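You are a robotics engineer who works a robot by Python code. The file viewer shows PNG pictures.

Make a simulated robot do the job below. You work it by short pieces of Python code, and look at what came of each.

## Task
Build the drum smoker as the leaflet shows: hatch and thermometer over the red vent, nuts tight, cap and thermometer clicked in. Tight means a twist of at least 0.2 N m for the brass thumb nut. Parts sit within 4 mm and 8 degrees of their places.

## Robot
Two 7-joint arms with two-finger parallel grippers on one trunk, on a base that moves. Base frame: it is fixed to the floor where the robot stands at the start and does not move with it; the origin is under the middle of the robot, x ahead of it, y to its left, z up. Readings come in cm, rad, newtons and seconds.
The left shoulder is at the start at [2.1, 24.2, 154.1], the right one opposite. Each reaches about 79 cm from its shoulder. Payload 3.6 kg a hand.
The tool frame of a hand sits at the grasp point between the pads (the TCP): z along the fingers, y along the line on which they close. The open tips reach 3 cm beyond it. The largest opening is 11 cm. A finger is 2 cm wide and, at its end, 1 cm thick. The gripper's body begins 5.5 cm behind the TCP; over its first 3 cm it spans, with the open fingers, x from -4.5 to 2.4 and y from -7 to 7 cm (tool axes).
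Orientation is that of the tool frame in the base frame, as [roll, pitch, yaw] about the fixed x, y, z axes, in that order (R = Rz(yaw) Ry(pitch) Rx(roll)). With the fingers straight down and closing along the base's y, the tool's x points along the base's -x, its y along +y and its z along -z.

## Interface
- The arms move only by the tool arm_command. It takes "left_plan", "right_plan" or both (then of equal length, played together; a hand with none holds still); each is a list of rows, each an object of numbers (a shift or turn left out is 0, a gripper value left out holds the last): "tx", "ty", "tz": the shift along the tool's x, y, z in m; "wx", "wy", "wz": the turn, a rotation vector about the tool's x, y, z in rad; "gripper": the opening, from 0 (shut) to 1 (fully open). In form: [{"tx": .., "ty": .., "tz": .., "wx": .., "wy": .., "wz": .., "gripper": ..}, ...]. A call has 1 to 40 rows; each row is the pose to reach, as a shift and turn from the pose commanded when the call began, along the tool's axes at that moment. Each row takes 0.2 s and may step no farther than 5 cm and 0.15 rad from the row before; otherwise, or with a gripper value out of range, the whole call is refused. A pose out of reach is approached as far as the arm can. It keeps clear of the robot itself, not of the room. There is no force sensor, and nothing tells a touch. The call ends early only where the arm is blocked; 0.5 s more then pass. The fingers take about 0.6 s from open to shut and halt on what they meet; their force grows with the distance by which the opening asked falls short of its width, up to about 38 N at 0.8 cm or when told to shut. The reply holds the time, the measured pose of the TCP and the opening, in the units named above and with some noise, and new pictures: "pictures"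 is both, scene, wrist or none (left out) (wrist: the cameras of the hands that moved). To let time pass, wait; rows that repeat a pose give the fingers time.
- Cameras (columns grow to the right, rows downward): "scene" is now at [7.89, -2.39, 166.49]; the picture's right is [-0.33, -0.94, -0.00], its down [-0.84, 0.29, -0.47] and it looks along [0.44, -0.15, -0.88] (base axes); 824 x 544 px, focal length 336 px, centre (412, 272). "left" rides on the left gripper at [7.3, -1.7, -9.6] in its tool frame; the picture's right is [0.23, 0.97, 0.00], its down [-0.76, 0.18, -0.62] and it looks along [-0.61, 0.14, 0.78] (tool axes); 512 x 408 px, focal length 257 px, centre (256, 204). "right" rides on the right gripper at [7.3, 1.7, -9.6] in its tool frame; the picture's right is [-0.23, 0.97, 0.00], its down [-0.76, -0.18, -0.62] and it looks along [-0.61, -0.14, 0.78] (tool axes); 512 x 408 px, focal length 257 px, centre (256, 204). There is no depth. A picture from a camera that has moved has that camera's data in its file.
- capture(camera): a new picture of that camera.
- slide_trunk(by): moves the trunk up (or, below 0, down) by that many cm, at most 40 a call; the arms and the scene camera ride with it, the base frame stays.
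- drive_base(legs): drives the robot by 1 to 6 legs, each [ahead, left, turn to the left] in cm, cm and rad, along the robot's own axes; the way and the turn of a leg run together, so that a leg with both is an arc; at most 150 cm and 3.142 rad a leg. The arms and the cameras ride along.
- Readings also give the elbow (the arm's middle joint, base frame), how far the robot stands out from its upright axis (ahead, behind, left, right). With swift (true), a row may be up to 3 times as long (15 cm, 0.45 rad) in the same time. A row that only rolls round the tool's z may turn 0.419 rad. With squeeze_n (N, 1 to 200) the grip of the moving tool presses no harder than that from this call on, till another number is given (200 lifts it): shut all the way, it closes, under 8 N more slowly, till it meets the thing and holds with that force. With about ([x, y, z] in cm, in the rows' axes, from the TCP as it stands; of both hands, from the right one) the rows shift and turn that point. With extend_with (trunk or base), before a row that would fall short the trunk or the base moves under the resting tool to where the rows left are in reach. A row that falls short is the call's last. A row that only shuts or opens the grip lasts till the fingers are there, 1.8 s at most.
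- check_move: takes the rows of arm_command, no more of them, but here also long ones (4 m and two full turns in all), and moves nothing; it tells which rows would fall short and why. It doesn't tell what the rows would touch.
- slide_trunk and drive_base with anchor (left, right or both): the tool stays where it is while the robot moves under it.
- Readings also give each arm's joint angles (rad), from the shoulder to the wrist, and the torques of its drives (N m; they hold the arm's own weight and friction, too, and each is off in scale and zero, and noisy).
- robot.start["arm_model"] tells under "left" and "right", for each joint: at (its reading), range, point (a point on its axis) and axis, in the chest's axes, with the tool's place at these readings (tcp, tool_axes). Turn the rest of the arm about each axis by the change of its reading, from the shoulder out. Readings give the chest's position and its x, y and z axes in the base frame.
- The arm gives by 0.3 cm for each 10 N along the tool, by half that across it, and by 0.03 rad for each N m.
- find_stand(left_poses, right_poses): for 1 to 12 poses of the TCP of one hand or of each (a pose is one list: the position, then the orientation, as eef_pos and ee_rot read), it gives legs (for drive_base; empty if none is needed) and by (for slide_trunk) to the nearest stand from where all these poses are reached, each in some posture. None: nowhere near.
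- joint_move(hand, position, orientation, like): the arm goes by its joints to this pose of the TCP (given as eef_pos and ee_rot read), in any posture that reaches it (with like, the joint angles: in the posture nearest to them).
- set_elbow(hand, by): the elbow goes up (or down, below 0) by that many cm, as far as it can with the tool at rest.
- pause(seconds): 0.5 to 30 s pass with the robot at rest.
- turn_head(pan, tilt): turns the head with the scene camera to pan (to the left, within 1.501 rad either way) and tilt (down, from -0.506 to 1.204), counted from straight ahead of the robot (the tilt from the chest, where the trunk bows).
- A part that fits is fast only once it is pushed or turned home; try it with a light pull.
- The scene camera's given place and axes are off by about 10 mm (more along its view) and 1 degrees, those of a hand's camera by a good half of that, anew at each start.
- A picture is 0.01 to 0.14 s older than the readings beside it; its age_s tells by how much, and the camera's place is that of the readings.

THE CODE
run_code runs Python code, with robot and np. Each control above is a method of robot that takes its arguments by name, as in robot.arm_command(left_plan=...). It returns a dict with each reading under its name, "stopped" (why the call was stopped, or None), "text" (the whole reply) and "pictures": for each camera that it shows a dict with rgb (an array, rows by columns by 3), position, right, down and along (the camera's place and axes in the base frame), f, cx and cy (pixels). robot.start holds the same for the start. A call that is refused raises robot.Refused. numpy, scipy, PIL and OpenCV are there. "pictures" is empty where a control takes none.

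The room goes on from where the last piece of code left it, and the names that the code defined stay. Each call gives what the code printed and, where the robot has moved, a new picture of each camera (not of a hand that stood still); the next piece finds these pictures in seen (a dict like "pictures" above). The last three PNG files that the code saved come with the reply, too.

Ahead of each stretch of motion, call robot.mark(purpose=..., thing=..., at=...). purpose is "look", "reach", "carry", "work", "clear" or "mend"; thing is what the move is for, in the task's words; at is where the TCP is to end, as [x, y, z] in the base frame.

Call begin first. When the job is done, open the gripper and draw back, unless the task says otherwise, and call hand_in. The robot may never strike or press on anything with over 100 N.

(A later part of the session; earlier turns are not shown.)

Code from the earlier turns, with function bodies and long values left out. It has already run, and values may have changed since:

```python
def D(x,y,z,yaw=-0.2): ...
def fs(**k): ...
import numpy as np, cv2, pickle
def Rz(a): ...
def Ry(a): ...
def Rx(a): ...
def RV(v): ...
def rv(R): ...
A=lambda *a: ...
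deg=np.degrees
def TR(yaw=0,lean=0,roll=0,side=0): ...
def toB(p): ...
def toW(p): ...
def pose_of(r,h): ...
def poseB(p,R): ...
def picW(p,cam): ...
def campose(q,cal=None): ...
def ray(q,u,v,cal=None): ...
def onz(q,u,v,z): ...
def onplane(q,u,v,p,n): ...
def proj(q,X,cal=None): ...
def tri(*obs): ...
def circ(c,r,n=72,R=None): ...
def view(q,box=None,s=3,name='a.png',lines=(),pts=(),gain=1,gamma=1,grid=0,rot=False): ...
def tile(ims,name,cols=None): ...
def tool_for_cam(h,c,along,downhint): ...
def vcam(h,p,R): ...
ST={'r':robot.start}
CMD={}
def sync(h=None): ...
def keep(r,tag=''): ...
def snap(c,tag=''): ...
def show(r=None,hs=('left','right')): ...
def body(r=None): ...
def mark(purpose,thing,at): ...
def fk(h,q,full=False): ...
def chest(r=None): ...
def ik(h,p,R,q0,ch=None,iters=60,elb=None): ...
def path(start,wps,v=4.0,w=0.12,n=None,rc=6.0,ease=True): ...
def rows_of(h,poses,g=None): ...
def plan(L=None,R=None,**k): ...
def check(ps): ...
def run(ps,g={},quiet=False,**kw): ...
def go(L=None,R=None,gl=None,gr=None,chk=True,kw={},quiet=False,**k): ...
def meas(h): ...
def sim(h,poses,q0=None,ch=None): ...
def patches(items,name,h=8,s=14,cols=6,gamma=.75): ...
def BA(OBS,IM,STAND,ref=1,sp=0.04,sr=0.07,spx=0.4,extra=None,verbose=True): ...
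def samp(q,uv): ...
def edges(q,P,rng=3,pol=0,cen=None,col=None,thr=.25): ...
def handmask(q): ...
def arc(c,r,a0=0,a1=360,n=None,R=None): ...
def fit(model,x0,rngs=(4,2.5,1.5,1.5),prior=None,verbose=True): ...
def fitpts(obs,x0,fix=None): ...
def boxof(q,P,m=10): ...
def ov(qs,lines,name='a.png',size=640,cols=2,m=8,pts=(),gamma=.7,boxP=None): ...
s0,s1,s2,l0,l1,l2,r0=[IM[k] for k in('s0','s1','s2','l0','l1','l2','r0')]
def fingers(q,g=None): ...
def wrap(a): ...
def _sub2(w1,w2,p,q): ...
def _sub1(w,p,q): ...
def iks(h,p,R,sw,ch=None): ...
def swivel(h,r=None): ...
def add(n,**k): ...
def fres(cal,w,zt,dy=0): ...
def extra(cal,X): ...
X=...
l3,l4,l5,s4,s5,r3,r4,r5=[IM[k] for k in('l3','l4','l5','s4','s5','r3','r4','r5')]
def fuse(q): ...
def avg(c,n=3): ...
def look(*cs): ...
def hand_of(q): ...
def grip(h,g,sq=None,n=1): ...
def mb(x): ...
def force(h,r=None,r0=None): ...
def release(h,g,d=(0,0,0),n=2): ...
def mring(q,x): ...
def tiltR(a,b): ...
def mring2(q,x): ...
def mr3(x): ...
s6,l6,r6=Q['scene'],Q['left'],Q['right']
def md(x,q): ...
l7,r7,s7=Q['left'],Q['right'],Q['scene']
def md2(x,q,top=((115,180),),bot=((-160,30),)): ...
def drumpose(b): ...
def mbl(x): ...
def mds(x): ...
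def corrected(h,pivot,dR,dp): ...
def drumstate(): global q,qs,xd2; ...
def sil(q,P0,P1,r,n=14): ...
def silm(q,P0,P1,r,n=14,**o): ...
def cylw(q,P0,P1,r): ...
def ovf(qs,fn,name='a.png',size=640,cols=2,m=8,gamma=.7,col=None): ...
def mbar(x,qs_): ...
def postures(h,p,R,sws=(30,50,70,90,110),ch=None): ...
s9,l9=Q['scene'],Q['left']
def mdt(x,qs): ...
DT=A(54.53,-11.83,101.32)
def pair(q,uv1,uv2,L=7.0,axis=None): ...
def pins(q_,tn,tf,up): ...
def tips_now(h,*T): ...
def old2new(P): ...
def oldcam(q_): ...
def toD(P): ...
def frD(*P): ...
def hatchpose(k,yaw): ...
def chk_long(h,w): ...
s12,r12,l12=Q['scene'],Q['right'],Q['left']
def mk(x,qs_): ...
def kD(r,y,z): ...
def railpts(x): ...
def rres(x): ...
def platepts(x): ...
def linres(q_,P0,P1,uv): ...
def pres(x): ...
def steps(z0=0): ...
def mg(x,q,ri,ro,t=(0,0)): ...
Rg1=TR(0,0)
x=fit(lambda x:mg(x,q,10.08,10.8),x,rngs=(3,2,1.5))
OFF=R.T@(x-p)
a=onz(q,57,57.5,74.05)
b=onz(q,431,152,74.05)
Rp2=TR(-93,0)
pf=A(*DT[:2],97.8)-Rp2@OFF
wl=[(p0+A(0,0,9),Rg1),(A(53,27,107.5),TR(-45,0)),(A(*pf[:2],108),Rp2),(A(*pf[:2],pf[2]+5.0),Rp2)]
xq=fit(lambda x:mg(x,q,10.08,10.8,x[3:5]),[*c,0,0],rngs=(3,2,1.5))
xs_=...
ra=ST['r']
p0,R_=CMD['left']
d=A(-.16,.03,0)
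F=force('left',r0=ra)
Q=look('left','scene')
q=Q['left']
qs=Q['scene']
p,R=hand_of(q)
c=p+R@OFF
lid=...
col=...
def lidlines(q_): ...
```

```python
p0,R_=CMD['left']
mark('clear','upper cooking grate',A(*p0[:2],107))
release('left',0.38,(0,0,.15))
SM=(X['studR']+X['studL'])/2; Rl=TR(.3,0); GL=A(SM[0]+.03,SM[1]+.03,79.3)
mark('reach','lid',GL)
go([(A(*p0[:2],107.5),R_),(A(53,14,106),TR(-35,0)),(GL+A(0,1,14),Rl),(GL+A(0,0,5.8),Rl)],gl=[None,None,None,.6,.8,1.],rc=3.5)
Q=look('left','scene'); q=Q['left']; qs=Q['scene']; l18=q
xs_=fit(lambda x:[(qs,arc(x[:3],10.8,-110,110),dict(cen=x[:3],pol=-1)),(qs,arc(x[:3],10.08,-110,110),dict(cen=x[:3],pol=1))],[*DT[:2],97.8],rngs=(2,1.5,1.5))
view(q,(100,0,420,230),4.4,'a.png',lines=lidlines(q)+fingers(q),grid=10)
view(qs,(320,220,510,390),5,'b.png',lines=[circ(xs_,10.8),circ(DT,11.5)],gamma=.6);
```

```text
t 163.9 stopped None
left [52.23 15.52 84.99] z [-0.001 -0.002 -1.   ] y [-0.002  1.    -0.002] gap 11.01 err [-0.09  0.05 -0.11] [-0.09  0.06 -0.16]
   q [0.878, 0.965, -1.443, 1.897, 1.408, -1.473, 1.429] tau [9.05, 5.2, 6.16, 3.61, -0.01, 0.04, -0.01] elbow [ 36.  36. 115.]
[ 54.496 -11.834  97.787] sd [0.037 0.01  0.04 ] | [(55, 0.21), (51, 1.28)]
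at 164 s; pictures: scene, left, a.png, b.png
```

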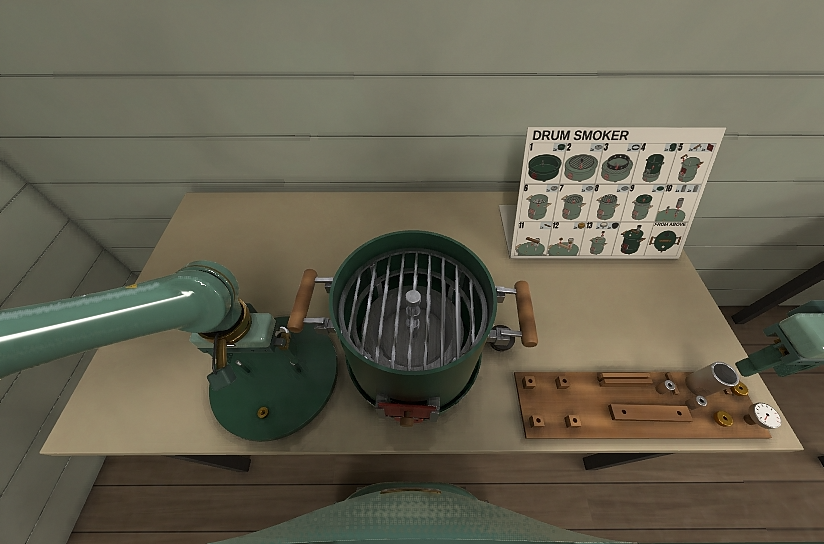

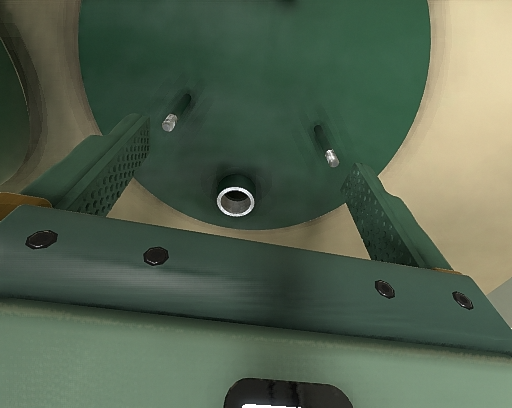

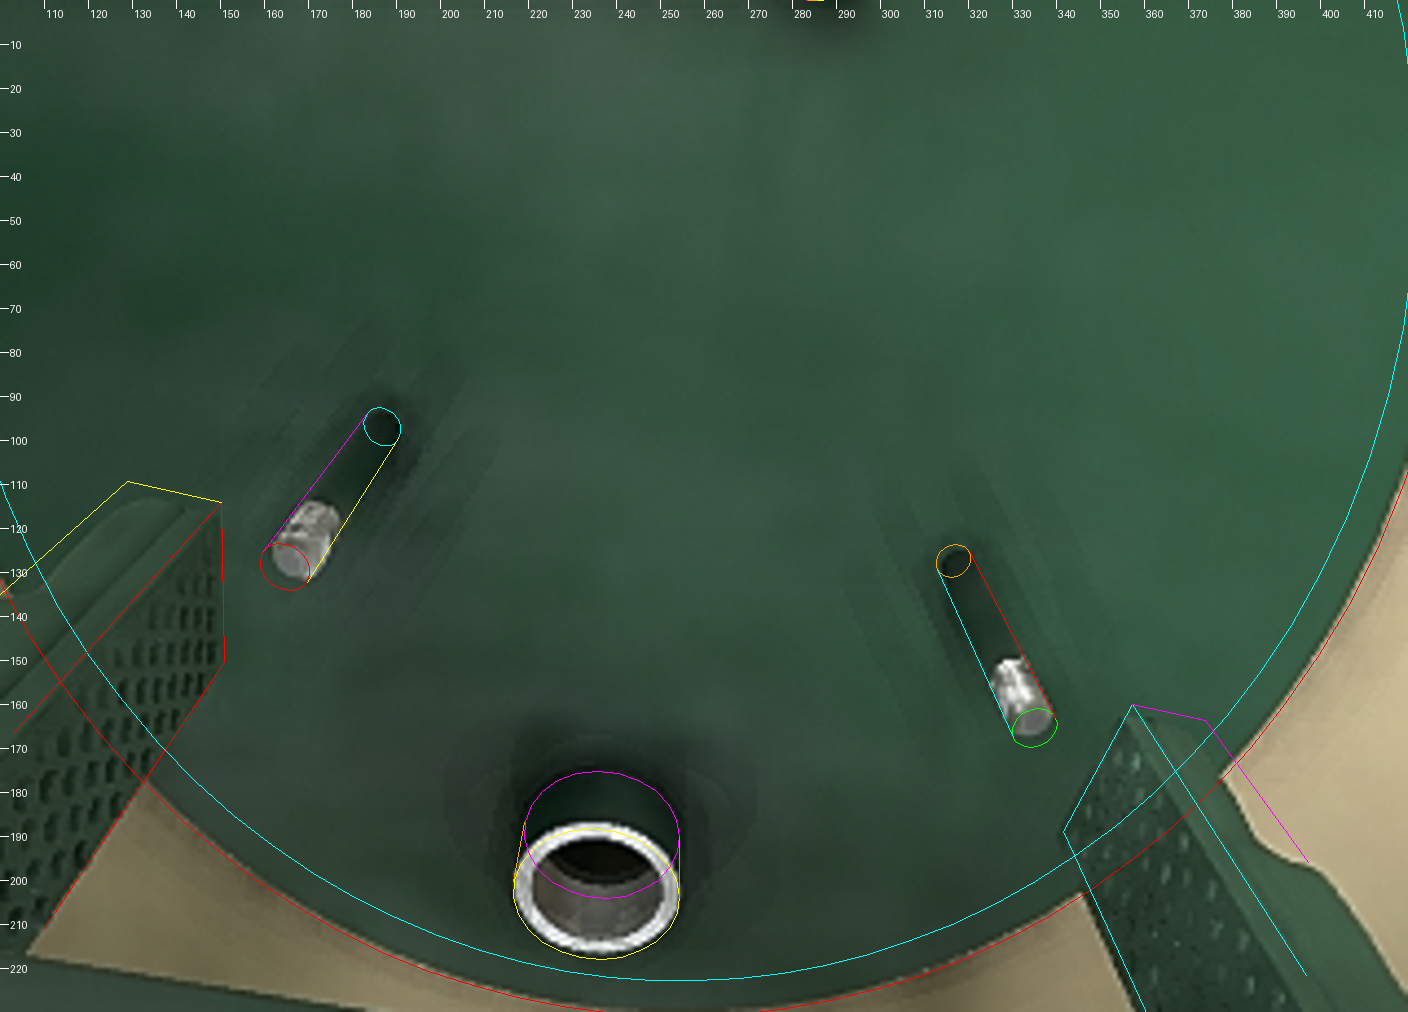

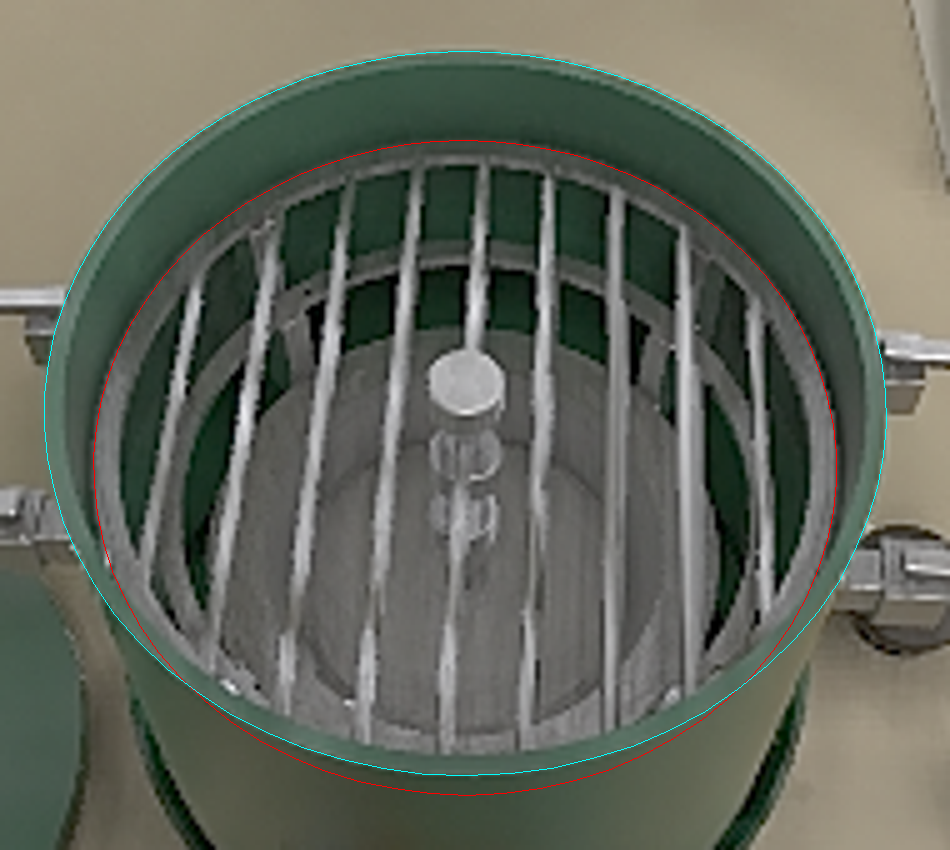

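```python
p,R=hand_of(q); a,b=pair(q,(166.7,127.2),(334.5,163.8),10.0); m=(a+b)/2; print(a,b,R.T@(m-p),deg(np.arctan2(-(b-a)[0],(b-a)[1])))
ra=ST['r']; p0,R_=CMD['left']; d=m-p; d[2]=0; print(d)
go([(p0+d-A(0,0,.5),R_),(p0+d-A(0,0,2.0),R_)],v=.9,rc=0); F=force('left',r0=ra); print(F)
if F[0][2]<4 and meas('left')[0][2]-CMD['left'][0][2]<.3:
    go([(p0+d-A(0,0,5.7),R_)],v=1.5); print(force('left',r0=ra))
q=look('left')['left']; view(q,(60,60,460,300),3.4,'a.png',grid=20);
```

```text
[52.326 10.478 80.739] [52.31  20.478 80.739] [0.077 0.054 4.28 ] 0.09556938177317188
[-0.079  0.048  0.   ]
t 165.0 stopped None
left [52.31 15.44 83.11] z [-0.001 -0.002 -1.   ] y [-0.001  1.    -0.002] gap 11.01 err [ 0.06 -0.08  0.01] [-0.09  0.06 -0.22]
   q [0.845, 0.937, -1.449, 1.843, 1.363, -1.428, 1.401] tau [8.76, 4.46, 6.06, 3.34, -0.08, 0.05, -0.04] elbow [ 36.  36. 114.]
(array([-1.4,  1.2,  2.1]), array([-0.2 , -0.17,  0.03]))
t 166.2 stopped None
left [52.27 15.39 79.34] z [ 0.001 -0.002 -1.   ] y [-0.001  1.    -0.002] gap 11.01 err [ 0.03 -0.13 -0.06] [-0.09 -0.06 -0.22]
   q [0.789, 0.881, -1.456, 1.73, 1.292, -1.339, 1.342] tau [8.66, 5.0, 5.51, 3.84, -0.06, -0.04, 0.0] elbow [ 36.  35. 112.]
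(array([1.4, 0.7, 0.6]), array([-0.23,  0.25, -0.01]))
at 166 s; pictures: scene, left, a.png
```

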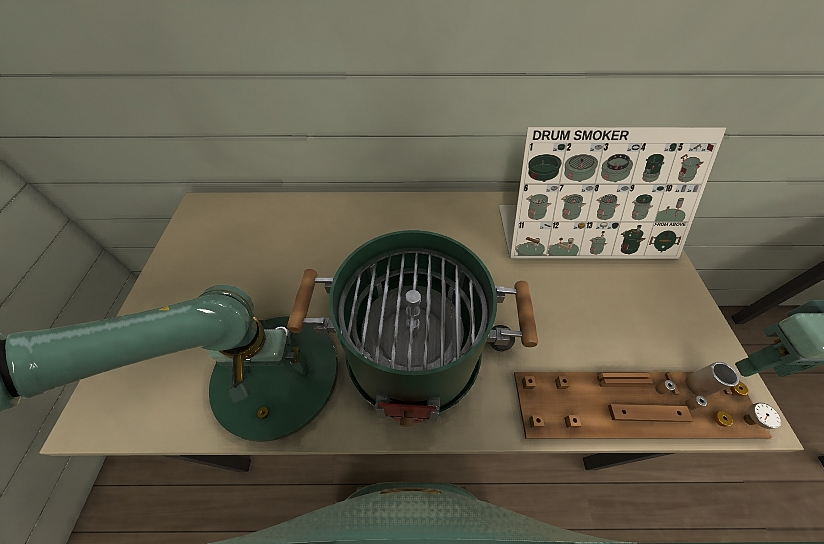

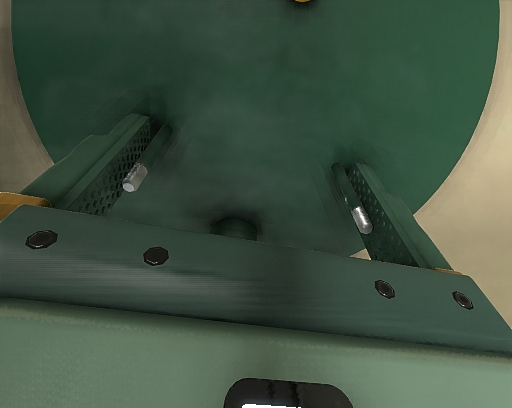

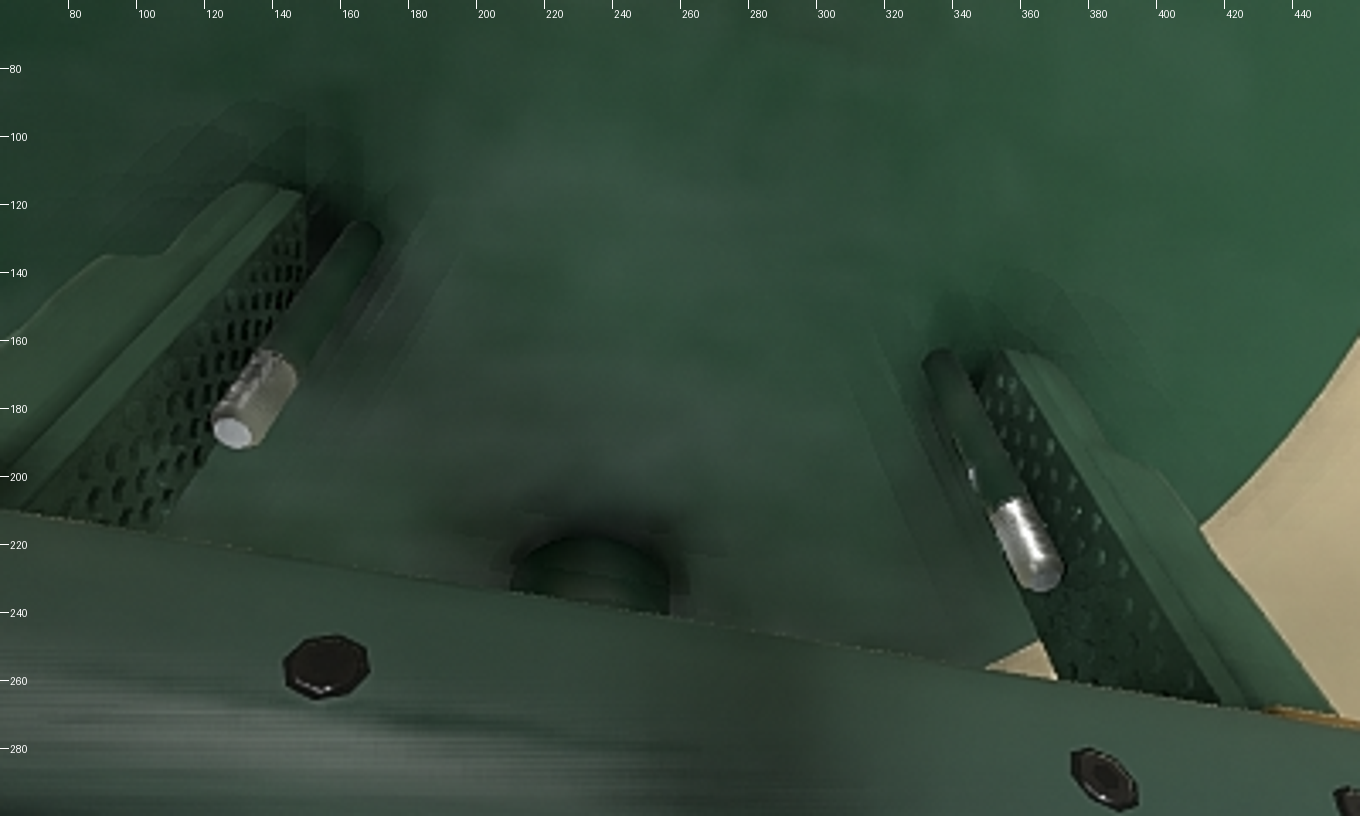

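```python
grip('left',0); rfree=ST['r']
q=look('left')['left']; p,R=hand_of(q); l19=q
def mlid(x,q,r_=12.25,t=(0,0),arcs=((50,130),(230,310))):
    Rt=tiltR(*t); c=np.asarray(x[:3]); return [(q,arc(c,r_,a,b,R=Rt),dict(cen=c,pol=1)) for a,b in arcs]
x=fit(lambda x:mlid(x,q,x[3]),[52.33,15.48,75.35,12.25],rngs=(4,3,2,1.5),prior=[1,1,.1,.1]); OFF=R.T@(x[:3]-p); LR=x[3]; print(OFF)
view(q,(0,0,512,280),2.6,'c.png',lines=[circ(x[:3],x[3])],grid=20)
Rp2=TR(-4.0,0); pf=A(*DT[:2],101.7)-Rp2@OFF; print(pf)
mark('carry','lid',pf)
p0=CMD['left'][0]
wl=[(p0+A(0,.5,3),Rl),(A(52.5,22,92),Rl),(A(53,21,109.5),Rl),(A(*pf[:2],109.7),Rp2),(pf+A(0,0,2.4),Rp2)]
go(wl,rc=3.5,v=3.5); print(force('left',r0=rfree))
Q=look('left','scene'); q=Q['left']; qs=Q['scene']; p,R=hand_of(q); c=p+R@OFF; print(c)
view(q,(0,0,512,280),2.6,'a.png',lines=[circ(c,LR)],gamma=.7)
view(qs,(310,200,520,400),6,'b.png',lines=[circ(c,LR),circ(DT,11.5),circ(c-A(0,0,1.55),LR)],gamma=.6);
```

```text
left gap 10.59 t 167.3 err [ 0.04 -0.1  -0.08]
[52.344 15.503 75.278 12.162] sd [0.059 0.015 0.112 0.1  ] | [(12, 0.07), (8, 0.07)]
[-0.025  0.079  4.131]
[ 54.5   -11.907 105.831]
t 171.9 stopped None
left [ 54.54 -12.04 108.1 ] z [-0.006  0.004 -1.   ] y [0.072 0.997 0.004] gap 10.59 err [ 0.04 -0.13 -0.13] [ 0.23  0.33 -0.1 ]
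   q [1.517, 0.218, -1.48, 1.81, 2.155, -2.046, 2.196] tau [14.96, 0.37, 9.81, 1.18, 0.11, 0.08, 0.06] elbow [ 52.  17. 125.]
(array([ -7.9,  13.3, -14. ]), array([-2.53, -1.48, -0.07]))
[ 54.63  -12.001 103.977]
at 172 s; pictures: scene, left, c.png, a.png, b.png
```

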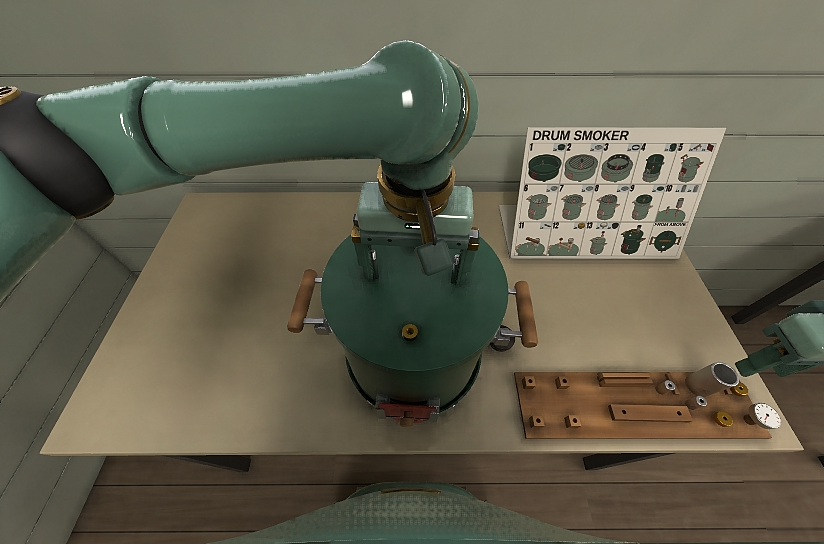

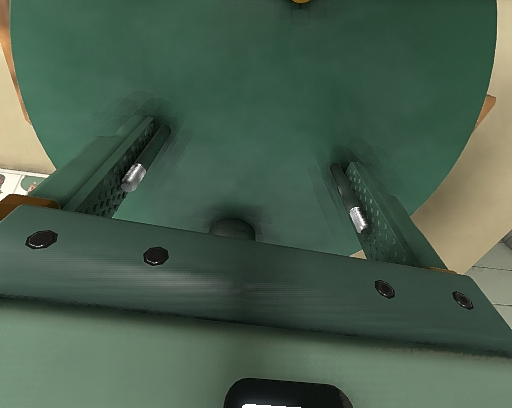

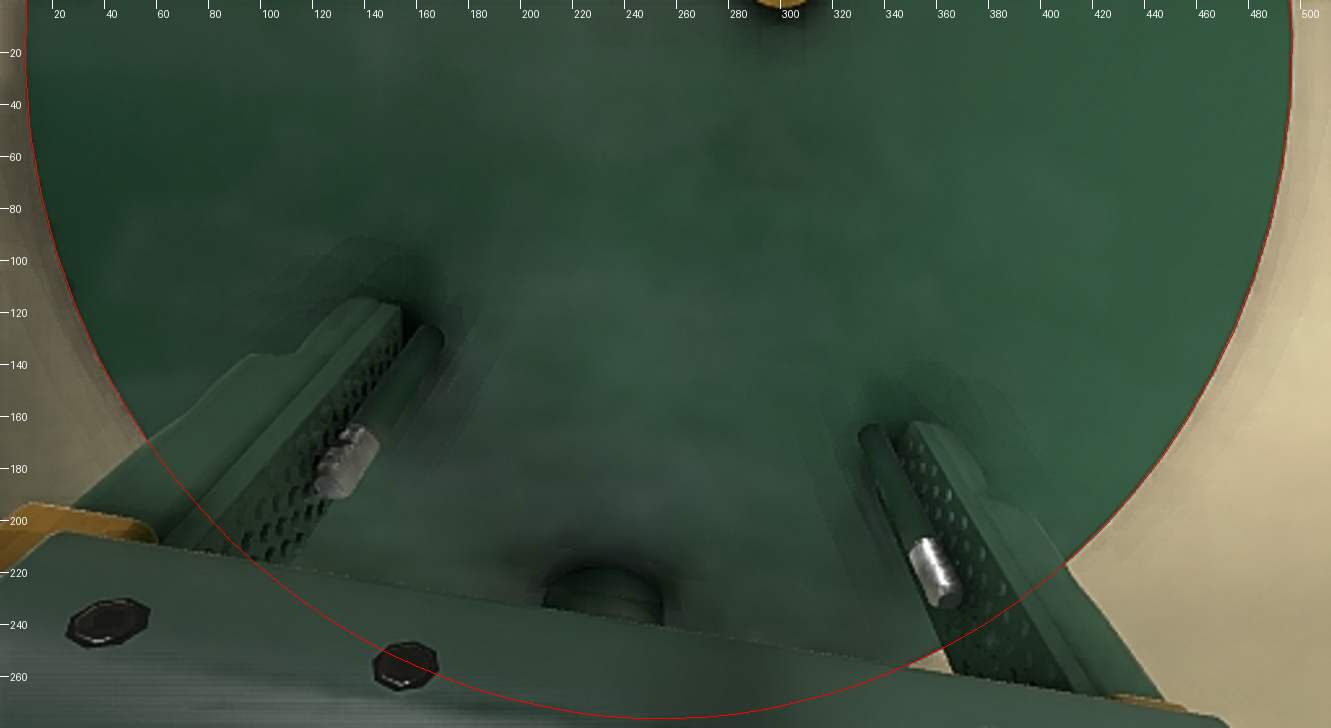

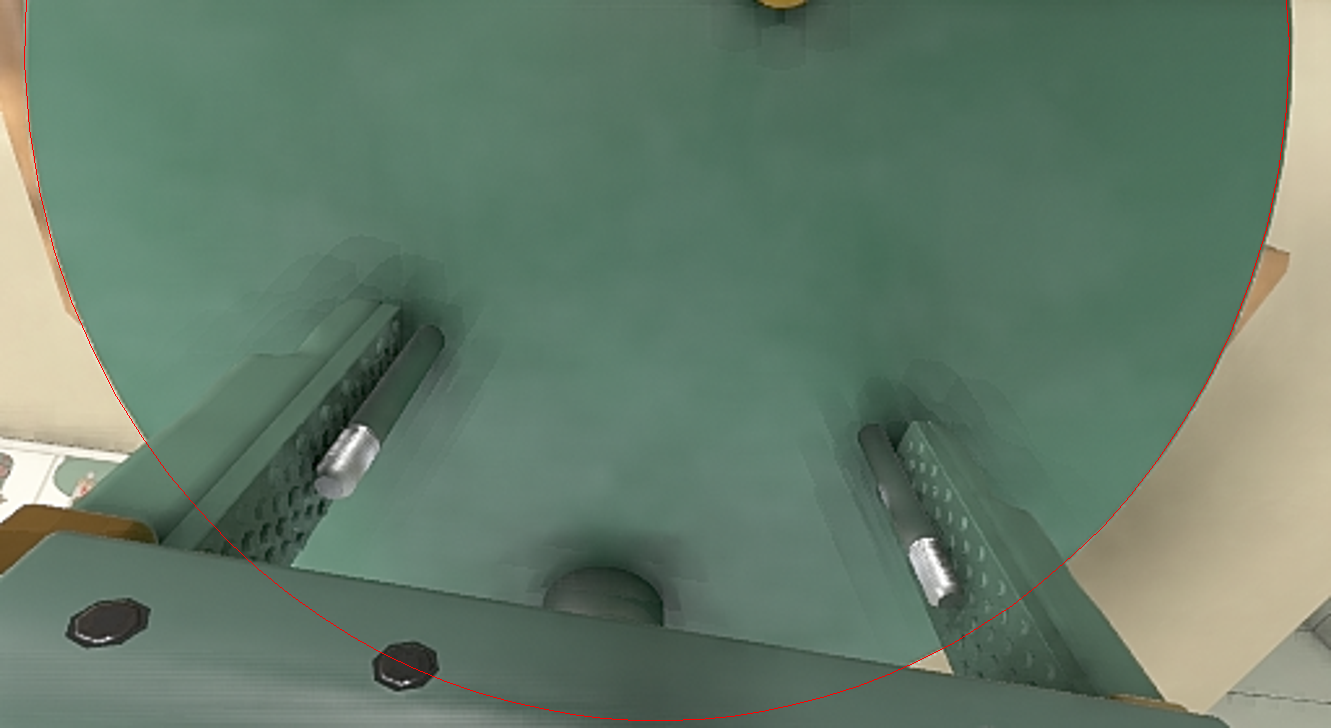

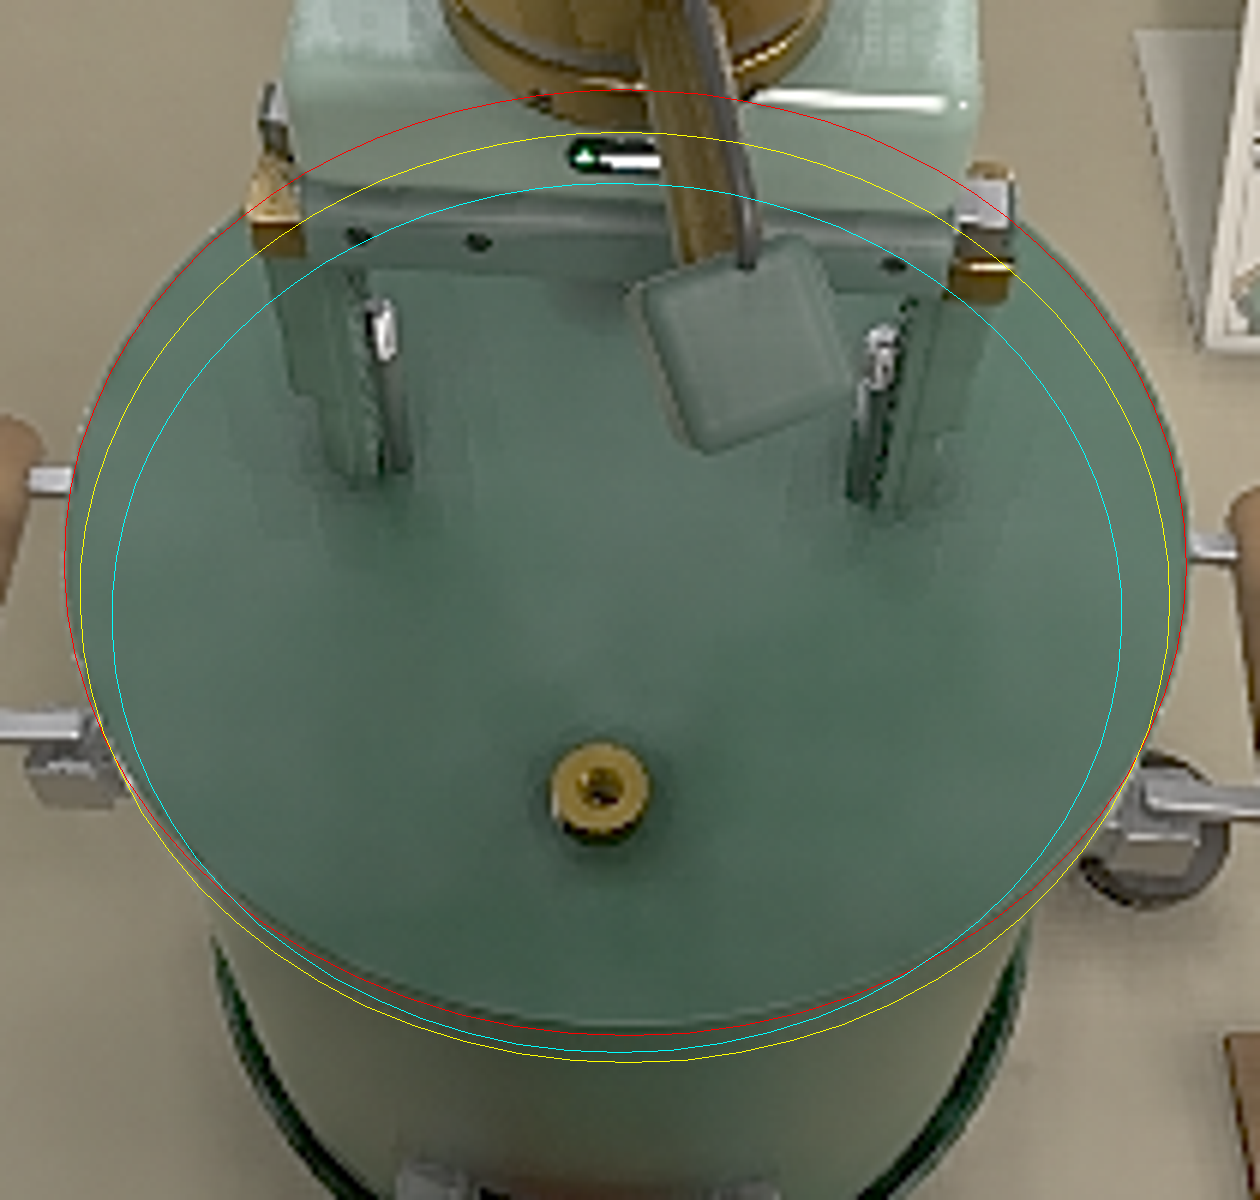

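```python
qs=avg('scene',8)
def mls(x,qs,t):
    c=x[:3]; Rt=tiltR(*t); return [(qs,arc(c,x[3],a,b,R=Rt),dict(cen=c,pol=1)) for a,b in((42,100),(-100,-45))]+[(qs,arc(c,x[3],130,230,R=Rt),dict(cen=c,pol=-1))]
xl=fit(lambda x:mls(x,qs,(.2,.35)),[*c+A(.1,0,.1),12.17],rngs=(2,1.5,1.5),prior=[1,1,.3,.1])
print(onz(qs,410.1,331.6,xl[2]+1.05), tri((qs,410.1,331.6),(q,300,-9)))
view(qs,(360,340,470,390),12,'a.png',lines=[circ(xl[:3],xl[3],R=tiltR(.2,.35)),circ(xl[:3]-A(0,0,1.55),xl[3],R=tiltR(.2,.35))],gamma=.5,grid=5)
view(qs,(360,340,470,390),12,'b.png',gamma=.5,grid=5);
print(qs['rgb'][364:384,412:416].mean(1).round(0))
```

```text
[ 54.774 -12.072 104.102  12.177] sd [0.143 0.013 0.212 0.07 ] | [(14, 0.15), (12, 0.08), (21, 0.19)]
[ 46.867 -11.475 105.152] (array([ 47.346, -11.395, 104.184]), [array([-0.6, -0.2]), array([-1.7, -1. ])])
[[29. 47. 36.]
 [29. 47. 35.]
 [30. 48. 36.]
 [30. 47. 36.]
 [29. 47. 36.]
 [28. 46. 34.]
 [46. 62. 51.]
 [10. 24. 13.]
 [20. 32. 21.]
 [20. 32. 21.]
 [20. 32. 21.]
 [20. 32. 20.]
 [22. 33. 22.]
 [23. 33. 22.]
 [23. 33. 22.]
 [24. 33. 22.]
 [24. 33. 22.]
 [24. 33. 22.]
 [24. 33. 22.]
 [25. 33. 22.]]
at 172 s; pictures: a.png, b.png
```

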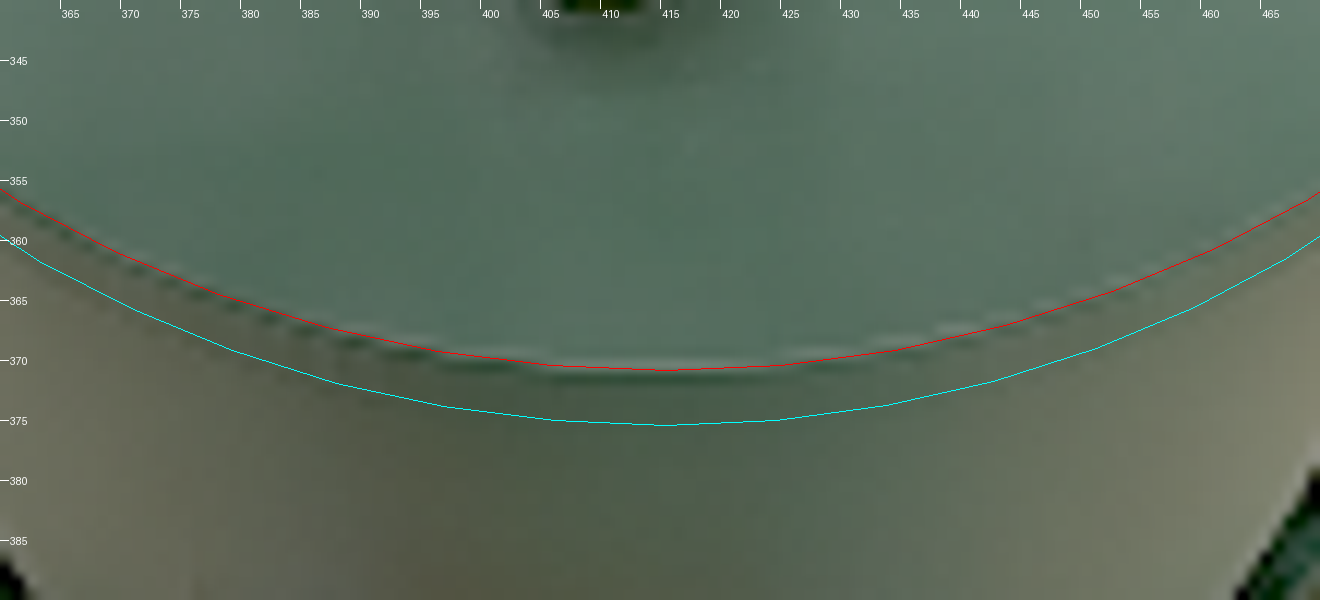

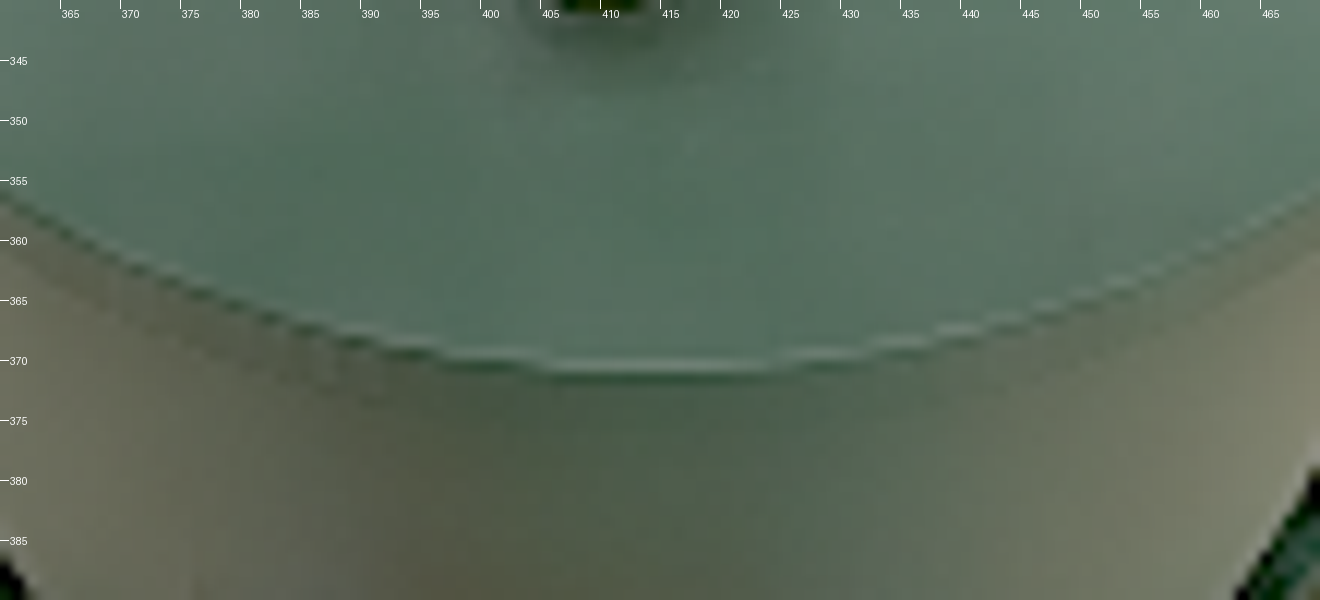

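```python
import inspect
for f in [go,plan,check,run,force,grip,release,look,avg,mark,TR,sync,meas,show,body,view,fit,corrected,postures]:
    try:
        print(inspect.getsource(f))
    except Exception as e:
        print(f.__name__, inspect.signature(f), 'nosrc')
show()
```

```text
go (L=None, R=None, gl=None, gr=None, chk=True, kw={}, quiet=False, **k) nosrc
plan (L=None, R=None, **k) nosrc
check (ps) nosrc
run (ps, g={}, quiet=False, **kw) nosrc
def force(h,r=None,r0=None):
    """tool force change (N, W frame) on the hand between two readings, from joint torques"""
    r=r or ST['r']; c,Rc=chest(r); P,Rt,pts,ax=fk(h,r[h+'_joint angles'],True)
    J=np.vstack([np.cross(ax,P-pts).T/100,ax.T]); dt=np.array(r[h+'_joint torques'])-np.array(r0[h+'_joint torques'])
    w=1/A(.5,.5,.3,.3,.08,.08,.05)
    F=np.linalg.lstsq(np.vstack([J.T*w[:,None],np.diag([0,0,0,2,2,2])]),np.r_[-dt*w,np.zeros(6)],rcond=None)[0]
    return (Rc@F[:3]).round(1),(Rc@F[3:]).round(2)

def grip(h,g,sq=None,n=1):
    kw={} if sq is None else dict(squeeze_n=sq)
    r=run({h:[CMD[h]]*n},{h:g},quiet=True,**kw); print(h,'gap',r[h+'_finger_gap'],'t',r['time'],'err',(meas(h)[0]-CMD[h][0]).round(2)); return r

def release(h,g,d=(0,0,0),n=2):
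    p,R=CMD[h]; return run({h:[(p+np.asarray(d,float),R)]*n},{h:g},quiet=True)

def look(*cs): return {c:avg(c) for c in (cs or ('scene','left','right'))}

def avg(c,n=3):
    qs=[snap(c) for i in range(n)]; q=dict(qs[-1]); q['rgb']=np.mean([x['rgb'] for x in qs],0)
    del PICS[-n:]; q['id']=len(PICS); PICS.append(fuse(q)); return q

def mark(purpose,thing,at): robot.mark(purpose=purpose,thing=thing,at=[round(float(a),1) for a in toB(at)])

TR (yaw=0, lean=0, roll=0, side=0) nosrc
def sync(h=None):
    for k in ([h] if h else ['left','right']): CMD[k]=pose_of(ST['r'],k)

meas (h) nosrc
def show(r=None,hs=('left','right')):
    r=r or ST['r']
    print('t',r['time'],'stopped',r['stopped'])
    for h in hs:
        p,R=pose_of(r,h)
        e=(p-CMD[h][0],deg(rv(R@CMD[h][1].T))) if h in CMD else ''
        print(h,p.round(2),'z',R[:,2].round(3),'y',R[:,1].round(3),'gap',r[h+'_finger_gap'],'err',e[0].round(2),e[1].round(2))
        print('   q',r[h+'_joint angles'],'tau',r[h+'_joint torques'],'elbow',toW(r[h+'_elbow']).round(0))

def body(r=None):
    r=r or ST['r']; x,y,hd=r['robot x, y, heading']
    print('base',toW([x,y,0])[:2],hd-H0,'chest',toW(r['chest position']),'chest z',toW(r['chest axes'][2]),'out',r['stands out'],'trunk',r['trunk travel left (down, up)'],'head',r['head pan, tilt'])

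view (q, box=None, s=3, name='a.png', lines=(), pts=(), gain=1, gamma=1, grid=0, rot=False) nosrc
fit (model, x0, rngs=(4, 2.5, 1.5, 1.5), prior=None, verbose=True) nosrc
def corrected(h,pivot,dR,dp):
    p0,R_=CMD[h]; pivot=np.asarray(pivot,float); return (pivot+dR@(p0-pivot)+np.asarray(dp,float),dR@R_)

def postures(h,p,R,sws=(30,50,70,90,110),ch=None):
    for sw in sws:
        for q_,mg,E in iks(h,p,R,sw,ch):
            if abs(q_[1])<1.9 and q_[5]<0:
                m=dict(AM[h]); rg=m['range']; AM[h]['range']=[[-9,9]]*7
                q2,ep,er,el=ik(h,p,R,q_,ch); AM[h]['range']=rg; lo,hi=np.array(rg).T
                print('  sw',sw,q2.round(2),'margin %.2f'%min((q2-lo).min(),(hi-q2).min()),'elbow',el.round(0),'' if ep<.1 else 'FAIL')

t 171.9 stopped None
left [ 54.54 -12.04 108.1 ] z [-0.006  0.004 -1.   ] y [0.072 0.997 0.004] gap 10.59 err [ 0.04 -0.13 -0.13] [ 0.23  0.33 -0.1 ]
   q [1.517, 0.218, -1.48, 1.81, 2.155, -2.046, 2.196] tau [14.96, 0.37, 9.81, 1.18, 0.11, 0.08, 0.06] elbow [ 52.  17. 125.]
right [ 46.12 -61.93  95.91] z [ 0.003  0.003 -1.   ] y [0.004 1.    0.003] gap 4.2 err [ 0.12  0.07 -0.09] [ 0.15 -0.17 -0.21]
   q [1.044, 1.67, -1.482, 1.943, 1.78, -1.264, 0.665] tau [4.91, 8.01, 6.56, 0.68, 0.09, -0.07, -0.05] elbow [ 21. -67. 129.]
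at 172 s; pictures: none, as the robot has not moved
```

```python
r_ref=ST['r']
p,R=CMD['left']
p1=p+A(-.18,.22,-.6); p2=p+A(-.18,.22,-1.7)
run({'left':[(p1,R),(p2,R)]},{},quiet=True)
show(hs=('left',)); print(force('left',r0=r_ref))
```

```text
t 172.7 stopped None
left [ 54.45 -11.79 106.49] z [-0.006  0.002 -1.   ] y [0.072 0.997 0.002] gap 10.59 err [ 0.13 -0.1  -0.04] [ 0.12  0.34 -0.1 ]
   q [1.477, 0.227, -1.494, 1.82, 2.103, -2.025, 2.183] tau [14.65, -0.39, 9.67, 1.38, 0.02, 0.05, -0.09] elbow [ 52.  17. 124.]
(array([0.1, 1.6, 0.9]), array([-0.13,  0.11,  0.15]))
at 173 s; pictures: scene, left
```

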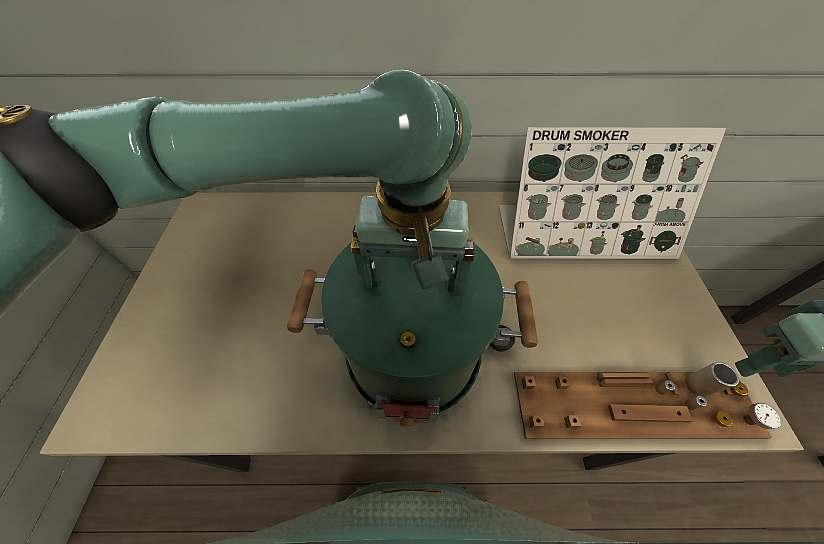

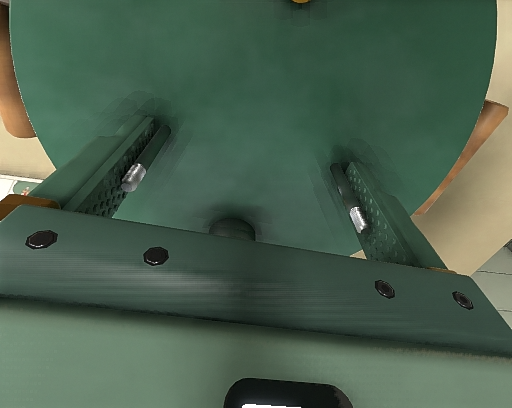

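```python
r_ref=ST['r']
p,R=CMD['left']
run({'left':[(p+A(0,0,-.8),R)]},{},quiet=True)
show(hs=('left',)); print(force('left',r0=r_ref))
qs=look('scene','left')
print(xl)
```

```text
t 173.3 stopped None
left [ 54.47 -11.87 105.69] z [-0.004  0.002 -1.   ] y [0.072 0.997 0.002] gap 10.59 err [ 0.15 -0.18 -0.04] [ 0.11  0.22 -0.1 ]
   q [1.461, 0.229, -1.499, 1.819, 2.077, -2.016, 2.176] tau [15.26, -0.04, 9.38, 1.85, 0.08, 0.03, 0.03] elbow [ 52.  17. 123.]
(array([ 1.9, -1.7, -0.6]), array([ 0.1 ,  0.29, -0.12]))
[ 54.774 -12.072 104.102  12.177]
at 173 s; pictures: scene, left
```

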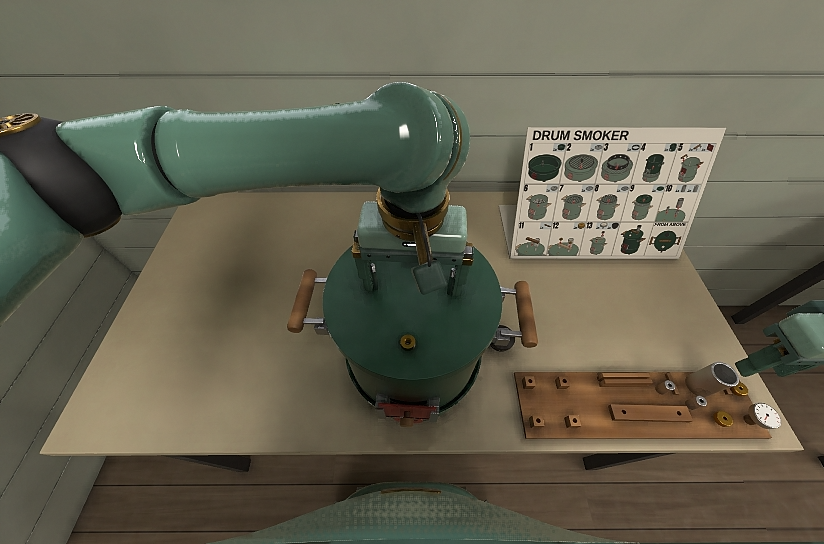

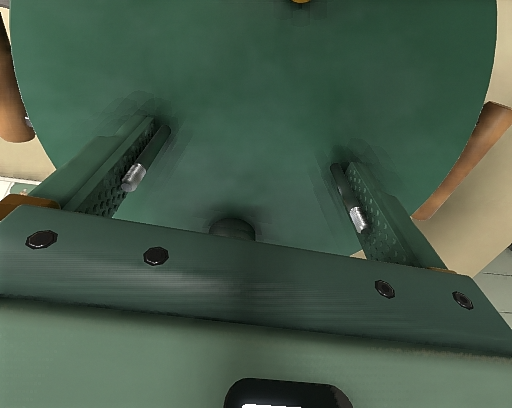

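```python
p,R=CMD['left']
run({'left':[(p+A(0,0,-.3),R)]},{},quiet=True)
show(hs=('left',)); print(force('left',r0=r_ref))
```

```text
t 173.6 stopped None
left [ 54.53 -11.91 105.64] z [-0.002  0.001 -1.   ] y [0.07  0.998 0.001] gap 10.59 err [ 0.21 -0.22  0.21] [0.04 0.11 0.01]
   q [1.457, 0.229, -1.499, 1.817, 2.072, -2.014, 2.171] tau [12.72, -0.52, 6.65, 1.19, 0.25, 0.03, 0.16] elbow [ 52.  17. 123.]
(array([1.9, 0.3, 7.1]), array([-0.47,  0.12, -0.25]))
at 174 s; pictures: scene
```

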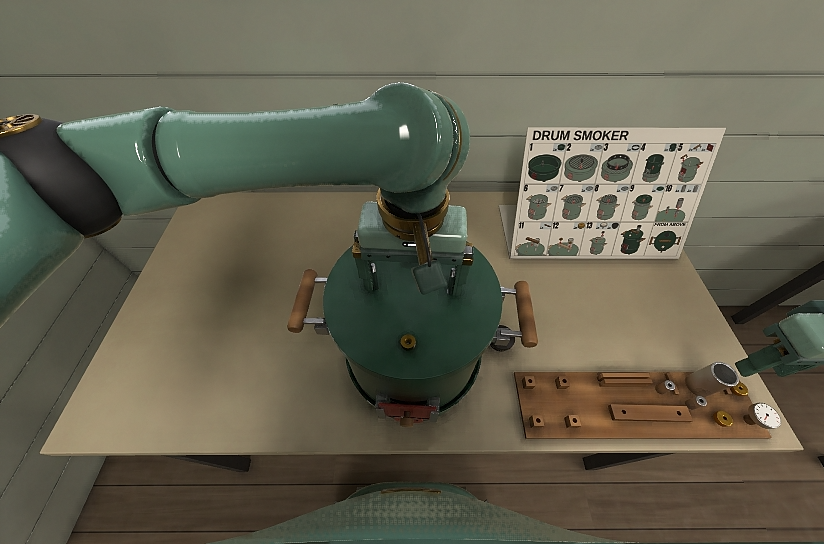

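```python
qs=look('scene','right')
s20=qs['scene']; r20=qs['right']
view(s20,(505,120,735,265),5,'a.png')
view(s20,(590,345,800,450),6,'b.png')
view(r20,None,2.5,'c.png')
print(X)
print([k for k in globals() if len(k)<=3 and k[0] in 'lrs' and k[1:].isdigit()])
```

```text
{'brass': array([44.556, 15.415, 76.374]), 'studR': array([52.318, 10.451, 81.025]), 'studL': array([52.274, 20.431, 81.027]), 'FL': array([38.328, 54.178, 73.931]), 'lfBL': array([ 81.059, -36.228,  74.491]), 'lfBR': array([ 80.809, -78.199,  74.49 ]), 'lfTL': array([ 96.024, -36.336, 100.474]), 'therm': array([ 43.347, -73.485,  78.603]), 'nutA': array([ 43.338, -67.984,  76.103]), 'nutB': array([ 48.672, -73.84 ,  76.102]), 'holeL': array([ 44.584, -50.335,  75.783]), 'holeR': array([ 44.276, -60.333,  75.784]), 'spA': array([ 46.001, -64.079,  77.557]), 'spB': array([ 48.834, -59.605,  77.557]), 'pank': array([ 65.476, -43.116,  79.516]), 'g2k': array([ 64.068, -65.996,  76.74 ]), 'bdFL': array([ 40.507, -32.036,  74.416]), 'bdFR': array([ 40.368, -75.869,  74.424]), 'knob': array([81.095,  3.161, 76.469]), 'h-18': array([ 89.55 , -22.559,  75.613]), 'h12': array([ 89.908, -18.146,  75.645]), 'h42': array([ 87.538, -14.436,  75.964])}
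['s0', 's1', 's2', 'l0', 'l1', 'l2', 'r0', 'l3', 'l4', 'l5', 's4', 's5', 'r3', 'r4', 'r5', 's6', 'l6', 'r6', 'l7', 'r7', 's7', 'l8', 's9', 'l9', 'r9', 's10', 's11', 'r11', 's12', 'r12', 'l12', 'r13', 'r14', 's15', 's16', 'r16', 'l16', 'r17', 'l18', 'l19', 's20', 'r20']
at 174 s; pictures: a.png, b.png, c.png
```

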